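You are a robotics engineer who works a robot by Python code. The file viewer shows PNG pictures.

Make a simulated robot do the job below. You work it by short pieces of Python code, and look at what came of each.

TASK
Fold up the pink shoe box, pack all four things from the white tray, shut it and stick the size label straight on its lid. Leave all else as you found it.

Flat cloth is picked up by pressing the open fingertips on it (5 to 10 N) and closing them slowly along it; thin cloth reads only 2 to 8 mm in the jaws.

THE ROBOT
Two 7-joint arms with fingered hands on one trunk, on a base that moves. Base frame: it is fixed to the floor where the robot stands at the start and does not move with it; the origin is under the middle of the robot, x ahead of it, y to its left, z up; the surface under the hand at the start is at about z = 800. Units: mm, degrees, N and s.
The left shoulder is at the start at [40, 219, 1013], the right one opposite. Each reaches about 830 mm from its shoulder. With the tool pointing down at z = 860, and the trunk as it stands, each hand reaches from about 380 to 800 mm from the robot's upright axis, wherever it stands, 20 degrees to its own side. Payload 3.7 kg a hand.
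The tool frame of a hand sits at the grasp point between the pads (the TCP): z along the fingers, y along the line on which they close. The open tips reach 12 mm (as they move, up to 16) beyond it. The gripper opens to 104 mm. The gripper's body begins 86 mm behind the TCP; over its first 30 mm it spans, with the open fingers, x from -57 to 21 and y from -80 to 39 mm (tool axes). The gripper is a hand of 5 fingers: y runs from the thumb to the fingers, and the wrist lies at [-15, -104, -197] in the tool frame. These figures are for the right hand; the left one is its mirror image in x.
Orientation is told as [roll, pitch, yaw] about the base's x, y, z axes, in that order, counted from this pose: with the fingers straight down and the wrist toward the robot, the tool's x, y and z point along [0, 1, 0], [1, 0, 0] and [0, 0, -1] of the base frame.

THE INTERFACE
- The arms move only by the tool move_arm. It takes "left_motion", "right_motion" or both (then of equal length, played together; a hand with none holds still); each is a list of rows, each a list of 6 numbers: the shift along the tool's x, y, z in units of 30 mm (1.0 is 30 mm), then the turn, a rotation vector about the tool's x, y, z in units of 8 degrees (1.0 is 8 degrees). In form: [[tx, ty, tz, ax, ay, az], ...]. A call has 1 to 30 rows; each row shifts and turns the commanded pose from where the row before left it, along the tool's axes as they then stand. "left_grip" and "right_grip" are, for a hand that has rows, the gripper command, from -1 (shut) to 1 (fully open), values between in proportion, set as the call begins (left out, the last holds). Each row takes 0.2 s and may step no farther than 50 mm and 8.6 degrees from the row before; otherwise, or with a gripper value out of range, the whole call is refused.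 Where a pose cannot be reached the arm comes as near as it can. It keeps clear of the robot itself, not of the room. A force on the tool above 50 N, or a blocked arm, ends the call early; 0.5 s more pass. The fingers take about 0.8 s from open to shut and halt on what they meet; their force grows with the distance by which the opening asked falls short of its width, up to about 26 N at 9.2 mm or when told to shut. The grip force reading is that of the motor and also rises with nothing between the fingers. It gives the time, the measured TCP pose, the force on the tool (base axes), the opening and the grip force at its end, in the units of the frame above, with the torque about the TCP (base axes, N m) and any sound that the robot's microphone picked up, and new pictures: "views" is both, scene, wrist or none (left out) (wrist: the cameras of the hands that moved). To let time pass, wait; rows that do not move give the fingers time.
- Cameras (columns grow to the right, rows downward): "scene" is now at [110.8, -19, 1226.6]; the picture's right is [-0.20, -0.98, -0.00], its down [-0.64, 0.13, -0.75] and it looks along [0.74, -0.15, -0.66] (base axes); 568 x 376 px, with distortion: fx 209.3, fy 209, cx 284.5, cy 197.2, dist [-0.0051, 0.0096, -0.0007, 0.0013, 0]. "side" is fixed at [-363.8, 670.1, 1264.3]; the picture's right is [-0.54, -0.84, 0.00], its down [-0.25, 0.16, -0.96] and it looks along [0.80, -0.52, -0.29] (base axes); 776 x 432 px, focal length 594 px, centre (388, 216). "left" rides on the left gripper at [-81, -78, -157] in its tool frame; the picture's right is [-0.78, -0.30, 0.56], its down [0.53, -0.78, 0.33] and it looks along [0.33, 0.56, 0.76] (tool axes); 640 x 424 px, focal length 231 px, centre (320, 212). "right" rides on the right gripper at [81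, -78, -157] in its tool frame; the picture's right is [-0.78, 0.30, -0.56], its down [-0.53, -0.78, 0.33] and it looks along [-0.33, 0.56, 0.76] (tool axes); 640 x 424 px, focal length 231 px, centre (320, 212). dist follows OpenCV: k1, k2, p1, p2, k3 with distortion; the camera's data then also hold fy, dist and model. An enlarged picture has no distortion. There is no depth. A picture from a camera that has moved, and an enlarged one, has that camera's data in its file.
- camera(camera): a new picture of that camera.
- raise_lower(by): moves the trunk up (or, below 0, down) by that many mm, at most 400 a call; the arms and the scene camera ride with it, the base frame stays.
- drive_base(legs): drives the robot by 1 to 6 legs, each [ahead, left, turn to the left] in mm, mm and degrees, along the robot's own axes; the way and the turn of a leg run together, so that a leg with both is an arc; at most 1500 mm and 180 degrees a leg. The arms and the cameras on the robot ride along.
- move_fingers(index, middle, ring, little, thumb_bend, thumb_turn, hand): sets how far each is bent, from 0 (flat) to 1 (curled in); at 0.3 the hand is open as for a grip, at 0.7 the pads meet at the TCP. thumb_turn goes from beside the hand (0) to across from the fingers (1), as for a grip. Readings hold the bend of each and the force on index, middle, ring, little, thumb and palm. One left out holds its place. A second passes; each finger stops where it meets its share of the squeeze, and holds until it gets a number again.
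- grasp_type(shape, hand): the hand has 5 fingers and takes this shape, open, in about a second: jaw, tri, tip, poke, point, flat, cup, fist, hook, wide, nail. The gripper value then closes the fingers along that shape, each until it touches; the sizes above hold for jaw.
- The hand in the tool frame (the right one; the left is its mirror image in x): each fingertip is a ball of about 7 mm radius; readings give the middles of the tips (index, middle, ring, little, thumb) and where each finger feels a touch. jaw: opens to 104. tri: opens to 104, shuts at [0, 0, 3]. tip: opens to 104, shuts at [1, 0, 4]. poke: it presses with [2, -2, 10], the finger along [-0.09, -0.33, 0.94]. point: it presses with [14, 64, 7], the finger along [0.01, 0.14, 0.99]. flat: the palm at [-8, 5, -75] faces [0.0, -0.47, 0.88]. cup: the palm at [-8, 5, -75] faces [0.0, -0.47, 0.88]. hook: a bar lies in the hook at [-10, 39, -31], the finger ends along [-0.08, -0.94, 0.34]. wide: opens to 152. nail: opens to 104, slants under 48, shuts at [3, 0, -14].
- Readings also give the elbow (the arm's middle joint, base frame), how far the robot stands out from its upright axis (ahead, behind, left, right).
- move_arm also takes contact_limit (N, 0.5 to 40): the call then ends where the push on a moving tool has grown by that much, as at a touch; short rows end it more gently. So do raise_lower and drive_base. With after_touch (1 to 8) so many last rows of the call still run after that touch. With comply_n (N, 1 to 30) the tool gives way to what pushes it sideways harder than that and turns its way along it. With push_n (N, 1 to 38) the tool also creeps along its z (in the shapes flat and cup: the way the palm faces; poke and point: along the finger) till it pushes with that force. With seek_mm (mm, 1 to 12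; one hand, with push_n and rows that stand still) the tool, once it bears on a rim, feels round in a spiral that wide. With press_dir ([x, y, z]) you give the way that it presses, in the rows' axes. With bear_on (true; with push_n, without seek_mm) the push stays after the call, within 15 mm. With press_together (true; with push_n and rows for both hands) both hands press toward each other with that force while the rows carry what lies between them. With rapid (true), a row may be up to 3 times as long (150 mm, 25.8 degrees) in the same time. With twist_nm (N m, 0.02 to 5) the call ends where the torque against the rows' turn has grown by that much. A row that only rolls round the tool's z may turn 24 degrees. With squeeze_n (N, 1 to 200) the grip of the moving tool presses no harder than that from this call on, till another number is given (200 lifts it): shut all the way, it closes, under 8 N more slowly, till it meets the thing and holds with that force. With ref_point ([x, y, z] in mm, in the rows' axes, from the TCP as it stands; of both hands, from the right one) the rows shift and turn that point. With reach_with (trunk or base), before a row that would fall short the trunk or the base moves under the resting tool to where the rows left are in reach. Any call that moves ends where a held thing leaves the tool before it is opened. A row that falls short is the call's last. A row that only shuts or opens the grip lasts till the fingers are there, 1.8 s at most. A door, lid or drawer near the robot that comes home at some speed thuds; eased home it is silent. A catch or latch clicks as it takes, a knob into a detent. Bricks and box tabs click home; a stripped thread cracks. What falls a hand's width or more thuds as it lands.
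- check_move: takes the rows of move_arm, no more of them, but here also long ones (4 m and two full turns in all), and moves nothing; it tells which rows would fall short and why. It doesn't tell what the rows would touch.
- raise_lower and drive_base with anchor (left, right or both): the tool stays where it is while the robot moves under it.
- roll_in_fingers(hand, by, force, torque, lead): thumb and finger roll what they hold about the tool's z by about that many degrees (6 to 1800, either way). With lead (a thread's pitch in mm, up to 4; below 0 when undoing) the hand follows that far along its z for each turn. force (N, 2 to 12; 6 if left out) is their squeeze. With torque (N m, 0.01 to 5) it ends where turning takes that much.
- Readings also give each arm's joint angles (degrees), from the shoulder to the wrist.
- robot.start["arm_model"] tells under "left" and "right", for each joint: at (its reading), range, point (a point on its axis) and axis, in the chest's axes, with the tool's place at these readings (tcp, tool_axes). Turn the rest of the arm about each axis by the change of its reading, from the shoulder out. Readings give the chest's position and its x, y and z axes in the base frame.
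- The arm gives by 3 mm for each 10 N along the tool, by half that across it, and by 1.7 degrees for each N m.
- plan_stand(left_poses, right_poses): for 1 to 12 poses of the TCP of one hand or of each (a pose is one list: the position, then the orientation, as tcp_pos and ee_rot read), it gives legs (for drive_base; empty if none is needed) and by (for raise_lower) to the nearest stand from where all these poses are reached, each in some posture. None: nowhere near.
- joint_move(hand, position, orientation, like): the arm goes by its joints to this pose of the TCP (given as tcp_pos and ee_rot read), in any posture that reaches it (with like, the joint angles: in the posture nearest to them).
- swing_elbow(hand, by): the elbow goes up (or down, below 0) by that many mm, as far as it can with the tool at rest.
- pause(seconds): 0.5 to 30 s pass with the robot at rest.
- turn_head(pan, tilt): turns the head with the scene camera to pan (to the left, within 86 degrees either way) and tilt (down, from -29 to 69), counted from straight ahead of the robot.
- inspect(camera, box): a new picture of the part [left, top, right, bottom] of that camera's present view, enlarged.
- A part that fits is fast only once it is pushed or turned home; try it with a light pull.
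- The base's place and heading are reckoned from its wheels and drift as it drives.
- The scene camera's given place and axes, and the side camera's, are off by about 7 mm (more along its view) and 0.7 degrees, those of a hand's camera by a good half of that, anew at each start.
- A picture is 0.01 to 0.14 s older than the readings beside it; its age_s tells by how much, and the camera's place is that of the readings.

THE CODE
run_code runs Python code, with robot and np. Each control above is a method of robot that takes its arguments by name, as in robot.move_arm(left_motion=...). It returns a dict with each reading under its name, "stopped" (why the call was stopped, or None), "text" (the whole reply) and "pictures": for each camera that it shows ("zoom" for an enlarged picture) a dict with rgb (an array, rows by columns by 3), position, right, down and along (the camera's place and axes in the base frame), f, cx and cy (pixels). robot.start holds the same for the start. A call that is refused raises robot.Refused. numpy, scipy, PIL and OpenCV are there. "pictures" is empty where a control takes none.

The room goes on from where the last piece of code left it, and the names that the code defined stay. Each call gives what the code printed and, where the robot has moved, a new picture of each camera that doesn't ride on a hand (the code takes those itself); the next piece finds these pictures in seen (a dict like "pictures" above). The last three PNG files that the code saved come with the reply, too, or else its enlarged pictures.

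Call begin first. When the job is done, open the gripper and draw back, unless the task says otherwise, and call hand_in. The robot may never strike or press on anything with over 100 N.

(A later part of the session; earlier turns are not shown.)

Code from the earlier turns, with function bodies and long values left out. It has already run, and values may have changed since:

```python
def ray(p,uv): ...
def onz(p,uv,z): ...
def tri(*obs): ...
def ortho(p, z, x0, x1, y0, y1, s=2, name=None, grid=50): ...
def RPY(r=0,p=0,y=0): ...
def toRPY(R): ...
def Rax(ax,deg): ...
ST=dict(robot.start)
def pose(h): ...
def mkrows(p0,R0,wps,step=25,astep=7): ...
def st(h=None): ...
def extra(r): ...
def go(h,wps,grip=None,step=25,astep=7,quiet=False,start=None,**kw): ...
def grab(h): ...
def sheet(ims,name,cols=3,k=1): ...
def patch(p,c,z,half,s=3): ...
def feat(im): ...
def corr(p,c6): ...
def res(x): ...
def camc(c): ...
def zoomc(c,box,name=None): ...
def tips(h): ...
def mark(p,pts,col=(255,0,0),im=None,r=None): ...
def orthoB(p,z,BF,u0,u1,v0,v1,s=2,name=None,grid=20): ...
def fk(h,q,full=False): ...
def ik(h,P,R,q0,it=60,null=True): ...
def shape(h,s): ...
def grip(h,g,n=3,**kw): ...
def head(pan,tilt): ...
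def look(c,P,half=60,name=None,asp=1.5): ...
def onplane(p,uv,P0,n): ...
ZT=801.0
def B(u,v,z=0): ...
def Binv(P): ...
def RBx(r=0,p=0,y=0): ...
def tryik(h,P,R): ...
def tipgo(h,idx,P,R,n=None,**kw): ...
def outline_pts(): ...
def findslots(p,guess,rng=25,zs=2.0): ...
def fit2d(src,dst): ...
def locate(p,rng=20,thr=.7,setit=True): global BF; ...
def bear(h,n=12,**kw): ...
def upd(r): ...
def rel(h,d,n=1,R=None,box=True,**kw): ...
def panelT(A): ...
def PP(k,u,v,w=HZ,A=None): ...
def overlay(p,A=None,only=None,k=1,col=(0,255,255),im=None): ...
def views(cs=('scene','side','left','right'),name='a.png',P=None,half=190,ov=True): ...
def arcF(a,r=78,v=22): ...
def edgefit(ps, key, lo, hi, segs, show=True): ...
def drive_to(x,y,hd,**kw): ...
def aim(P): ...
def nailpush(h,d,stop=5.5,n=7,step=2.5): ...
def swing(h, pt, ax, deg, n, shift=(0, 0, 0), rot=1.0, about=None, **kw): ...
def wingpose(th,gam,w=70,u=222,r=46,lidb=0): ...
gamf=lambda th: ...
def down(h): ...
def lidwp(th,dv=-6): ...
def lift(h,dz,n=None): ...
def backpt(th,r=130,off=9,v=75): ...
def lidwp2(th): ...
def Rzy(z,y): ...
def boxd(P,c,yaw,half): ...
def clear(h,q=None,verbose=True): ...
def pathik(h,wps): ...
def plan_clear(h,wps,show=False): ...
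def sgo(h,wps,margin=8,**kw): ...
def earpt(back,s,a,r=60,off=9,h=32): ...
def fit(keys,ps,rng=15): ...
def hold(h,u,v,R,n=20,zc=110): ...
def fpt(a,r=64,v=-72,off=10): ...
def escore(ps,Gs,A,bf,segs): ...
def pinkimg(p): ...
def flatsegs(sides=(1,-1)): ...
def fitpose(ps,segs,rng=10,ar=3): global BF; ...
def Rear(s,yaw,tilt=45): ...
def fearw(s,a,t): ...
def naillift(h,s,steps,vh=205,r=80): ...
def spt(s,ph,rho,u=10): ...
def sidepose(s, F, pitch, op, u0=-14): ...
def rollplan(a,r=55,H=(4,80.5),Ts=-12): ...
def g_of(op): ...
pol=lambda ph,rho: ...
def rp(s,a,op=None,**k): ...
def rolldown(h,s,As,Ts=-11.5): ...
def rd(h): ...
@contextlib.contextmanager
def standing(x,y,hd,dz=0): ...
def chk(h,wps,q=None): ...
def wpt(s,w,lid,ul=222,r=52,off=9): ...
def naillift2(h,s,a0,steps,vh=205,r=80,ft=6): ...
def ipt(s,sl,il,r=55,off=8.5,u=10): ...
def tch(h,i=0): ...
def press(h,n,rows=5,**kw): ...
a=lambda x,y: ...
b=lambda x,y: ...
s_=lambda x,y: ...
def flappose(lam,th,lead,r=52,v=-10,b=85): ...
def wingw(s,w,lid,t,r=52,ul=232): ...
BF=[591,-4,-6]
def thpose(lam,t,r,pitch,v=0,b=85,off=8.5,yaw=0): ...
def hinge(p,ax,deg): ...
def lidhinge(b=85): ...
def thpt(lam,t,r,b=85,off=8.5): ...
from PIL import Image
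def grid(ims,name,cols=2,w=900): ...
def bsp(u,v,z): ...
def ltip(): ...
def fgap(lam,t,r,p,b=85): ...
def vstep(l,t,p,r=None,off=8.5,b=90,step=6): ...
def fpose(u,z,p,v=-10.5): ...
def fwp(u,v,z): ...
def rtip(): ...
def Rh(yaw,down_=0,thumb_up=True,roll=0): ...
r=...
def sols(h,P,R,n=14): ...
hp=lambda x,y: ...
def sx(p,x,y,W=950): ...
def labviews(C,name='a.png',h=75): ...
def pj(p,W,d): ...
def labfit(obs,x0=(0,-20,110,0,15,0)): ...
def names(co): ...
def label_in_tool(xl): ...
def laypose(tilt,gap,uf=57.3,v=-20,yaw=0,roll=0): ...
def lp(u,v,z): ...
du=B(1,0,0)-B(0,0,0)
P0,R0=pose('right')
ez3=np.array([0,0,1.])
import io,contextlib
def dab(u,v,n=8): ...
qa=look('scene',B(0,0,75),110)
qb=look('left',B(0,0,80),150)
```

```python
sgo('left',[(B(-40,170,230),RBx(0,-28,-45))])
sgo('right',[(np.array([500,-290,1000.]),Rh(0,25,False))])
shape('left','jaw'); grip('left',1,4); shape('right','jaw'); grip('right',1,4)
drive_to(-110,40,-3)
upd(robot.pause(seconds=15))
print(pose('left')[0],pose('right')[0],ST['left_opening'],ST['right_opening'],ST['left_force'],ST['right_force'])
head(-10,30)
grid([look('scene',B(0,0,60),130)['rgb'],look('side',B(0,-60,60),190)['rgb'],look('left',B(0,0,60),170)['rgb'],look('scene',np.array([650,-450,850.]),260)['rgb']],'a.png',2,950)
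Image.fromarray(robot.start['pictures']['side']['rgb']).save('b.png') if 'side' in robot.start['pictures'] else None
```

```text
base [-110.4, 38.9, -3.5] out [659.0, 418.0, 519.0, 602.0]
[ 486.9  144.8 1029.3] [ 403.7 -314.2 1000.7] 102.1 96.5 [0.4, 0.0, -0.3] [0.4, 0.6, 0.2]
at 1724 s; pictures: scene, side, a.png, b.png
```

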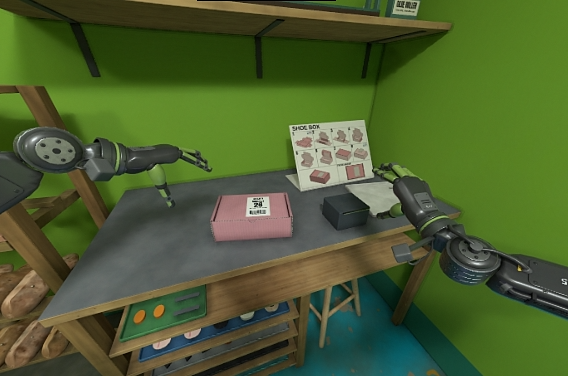

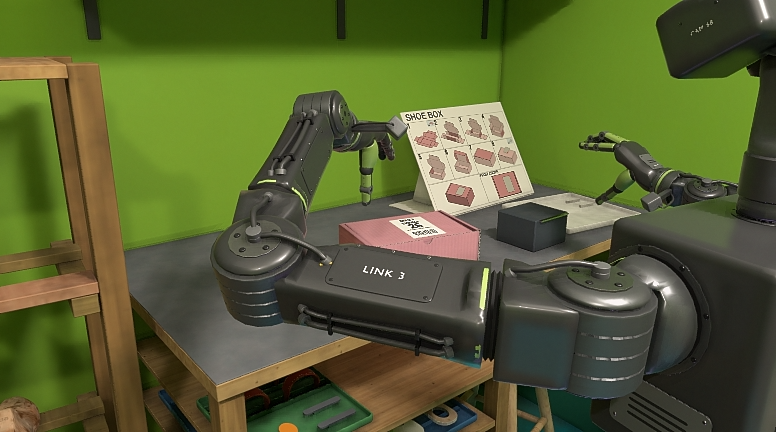

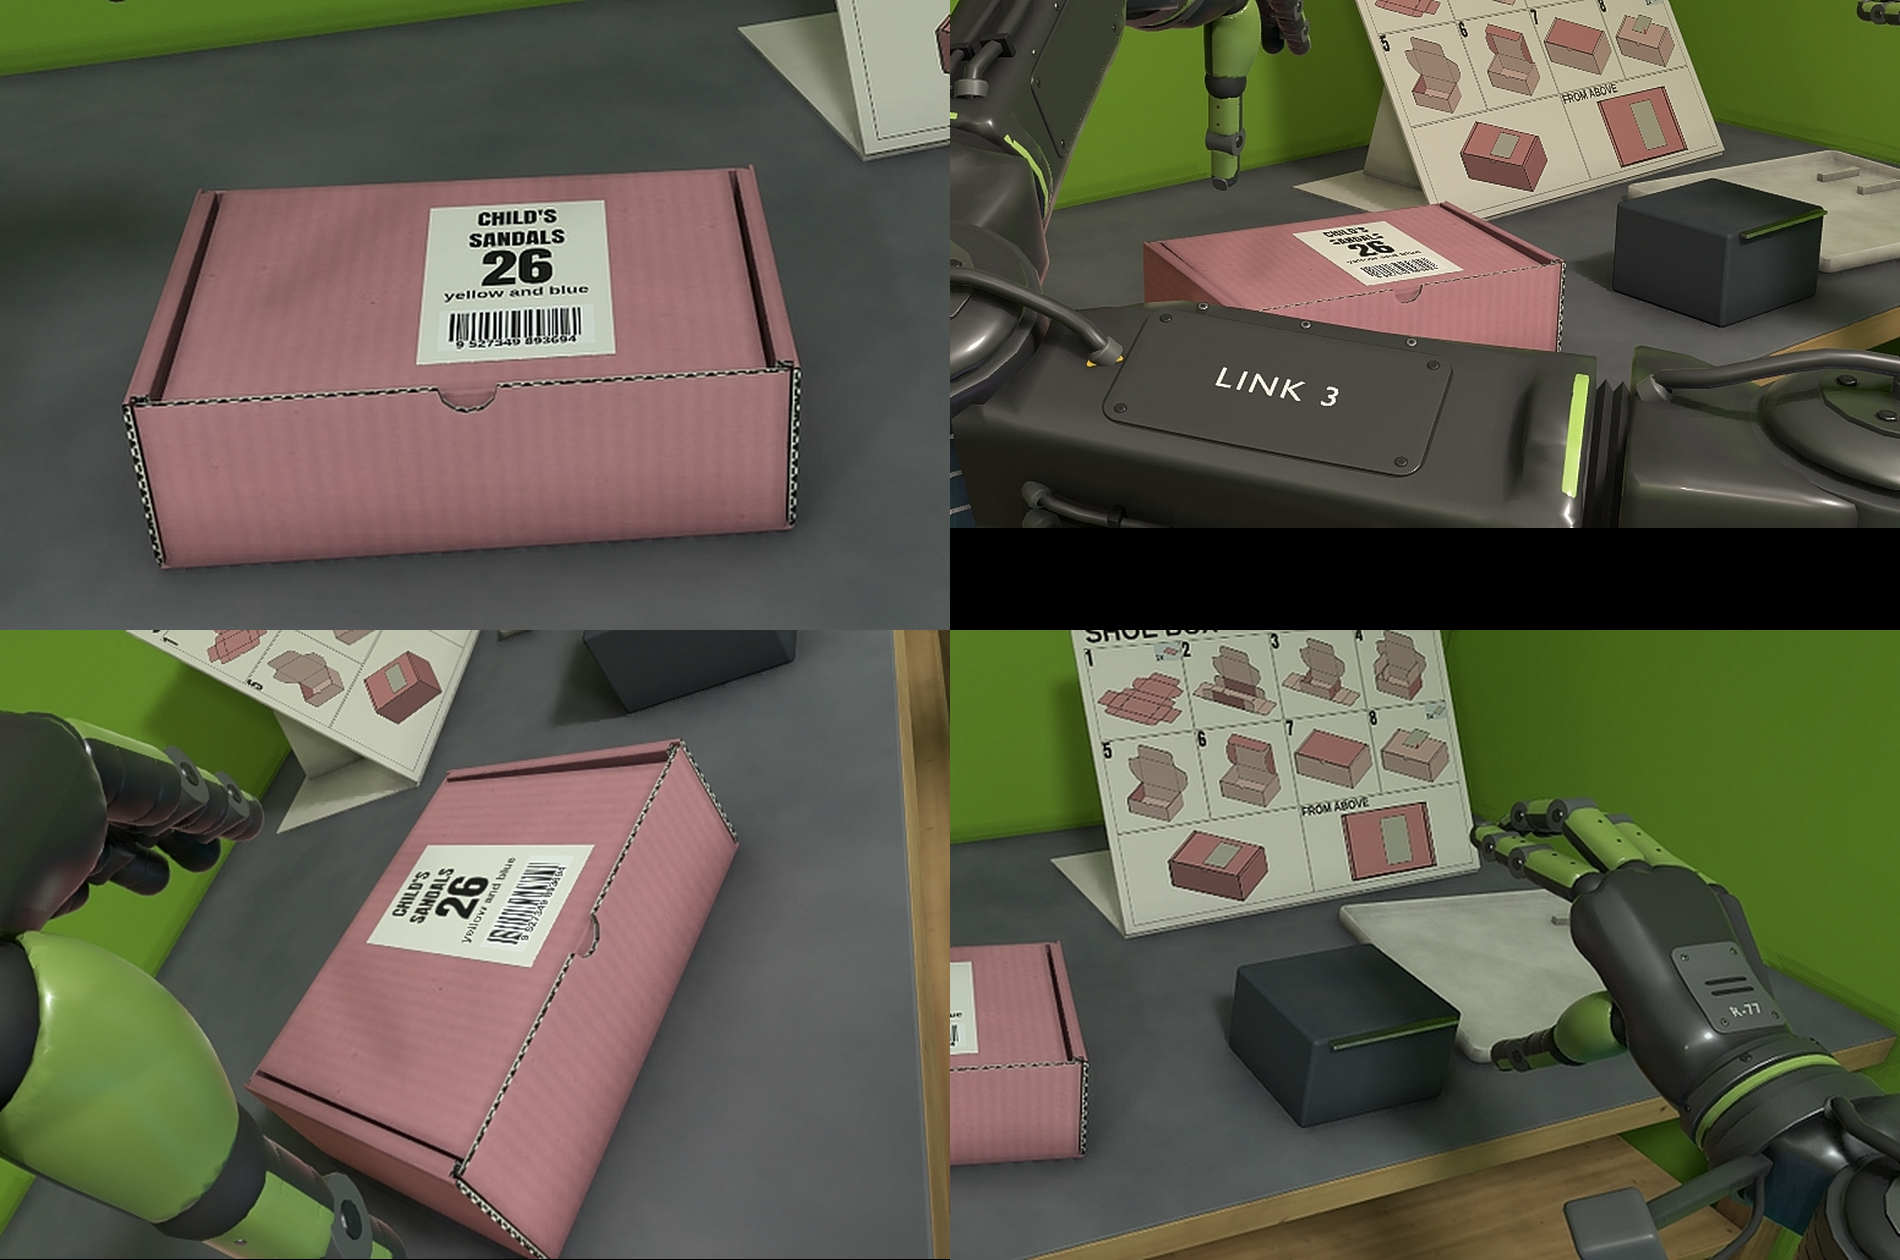

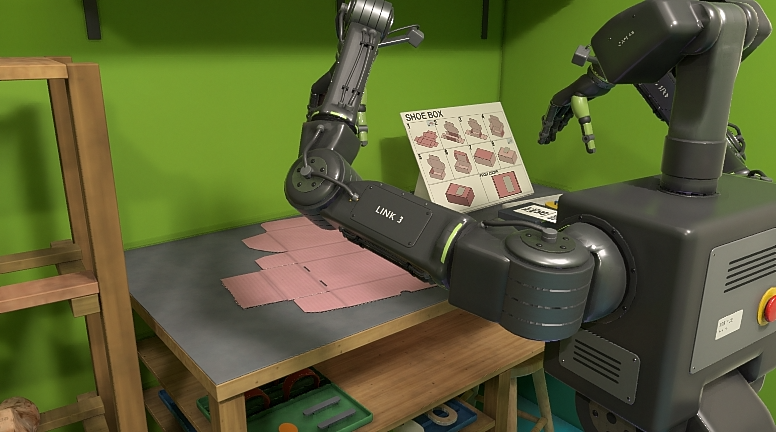

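Request:
hand_in()

```text
Handed in.
```

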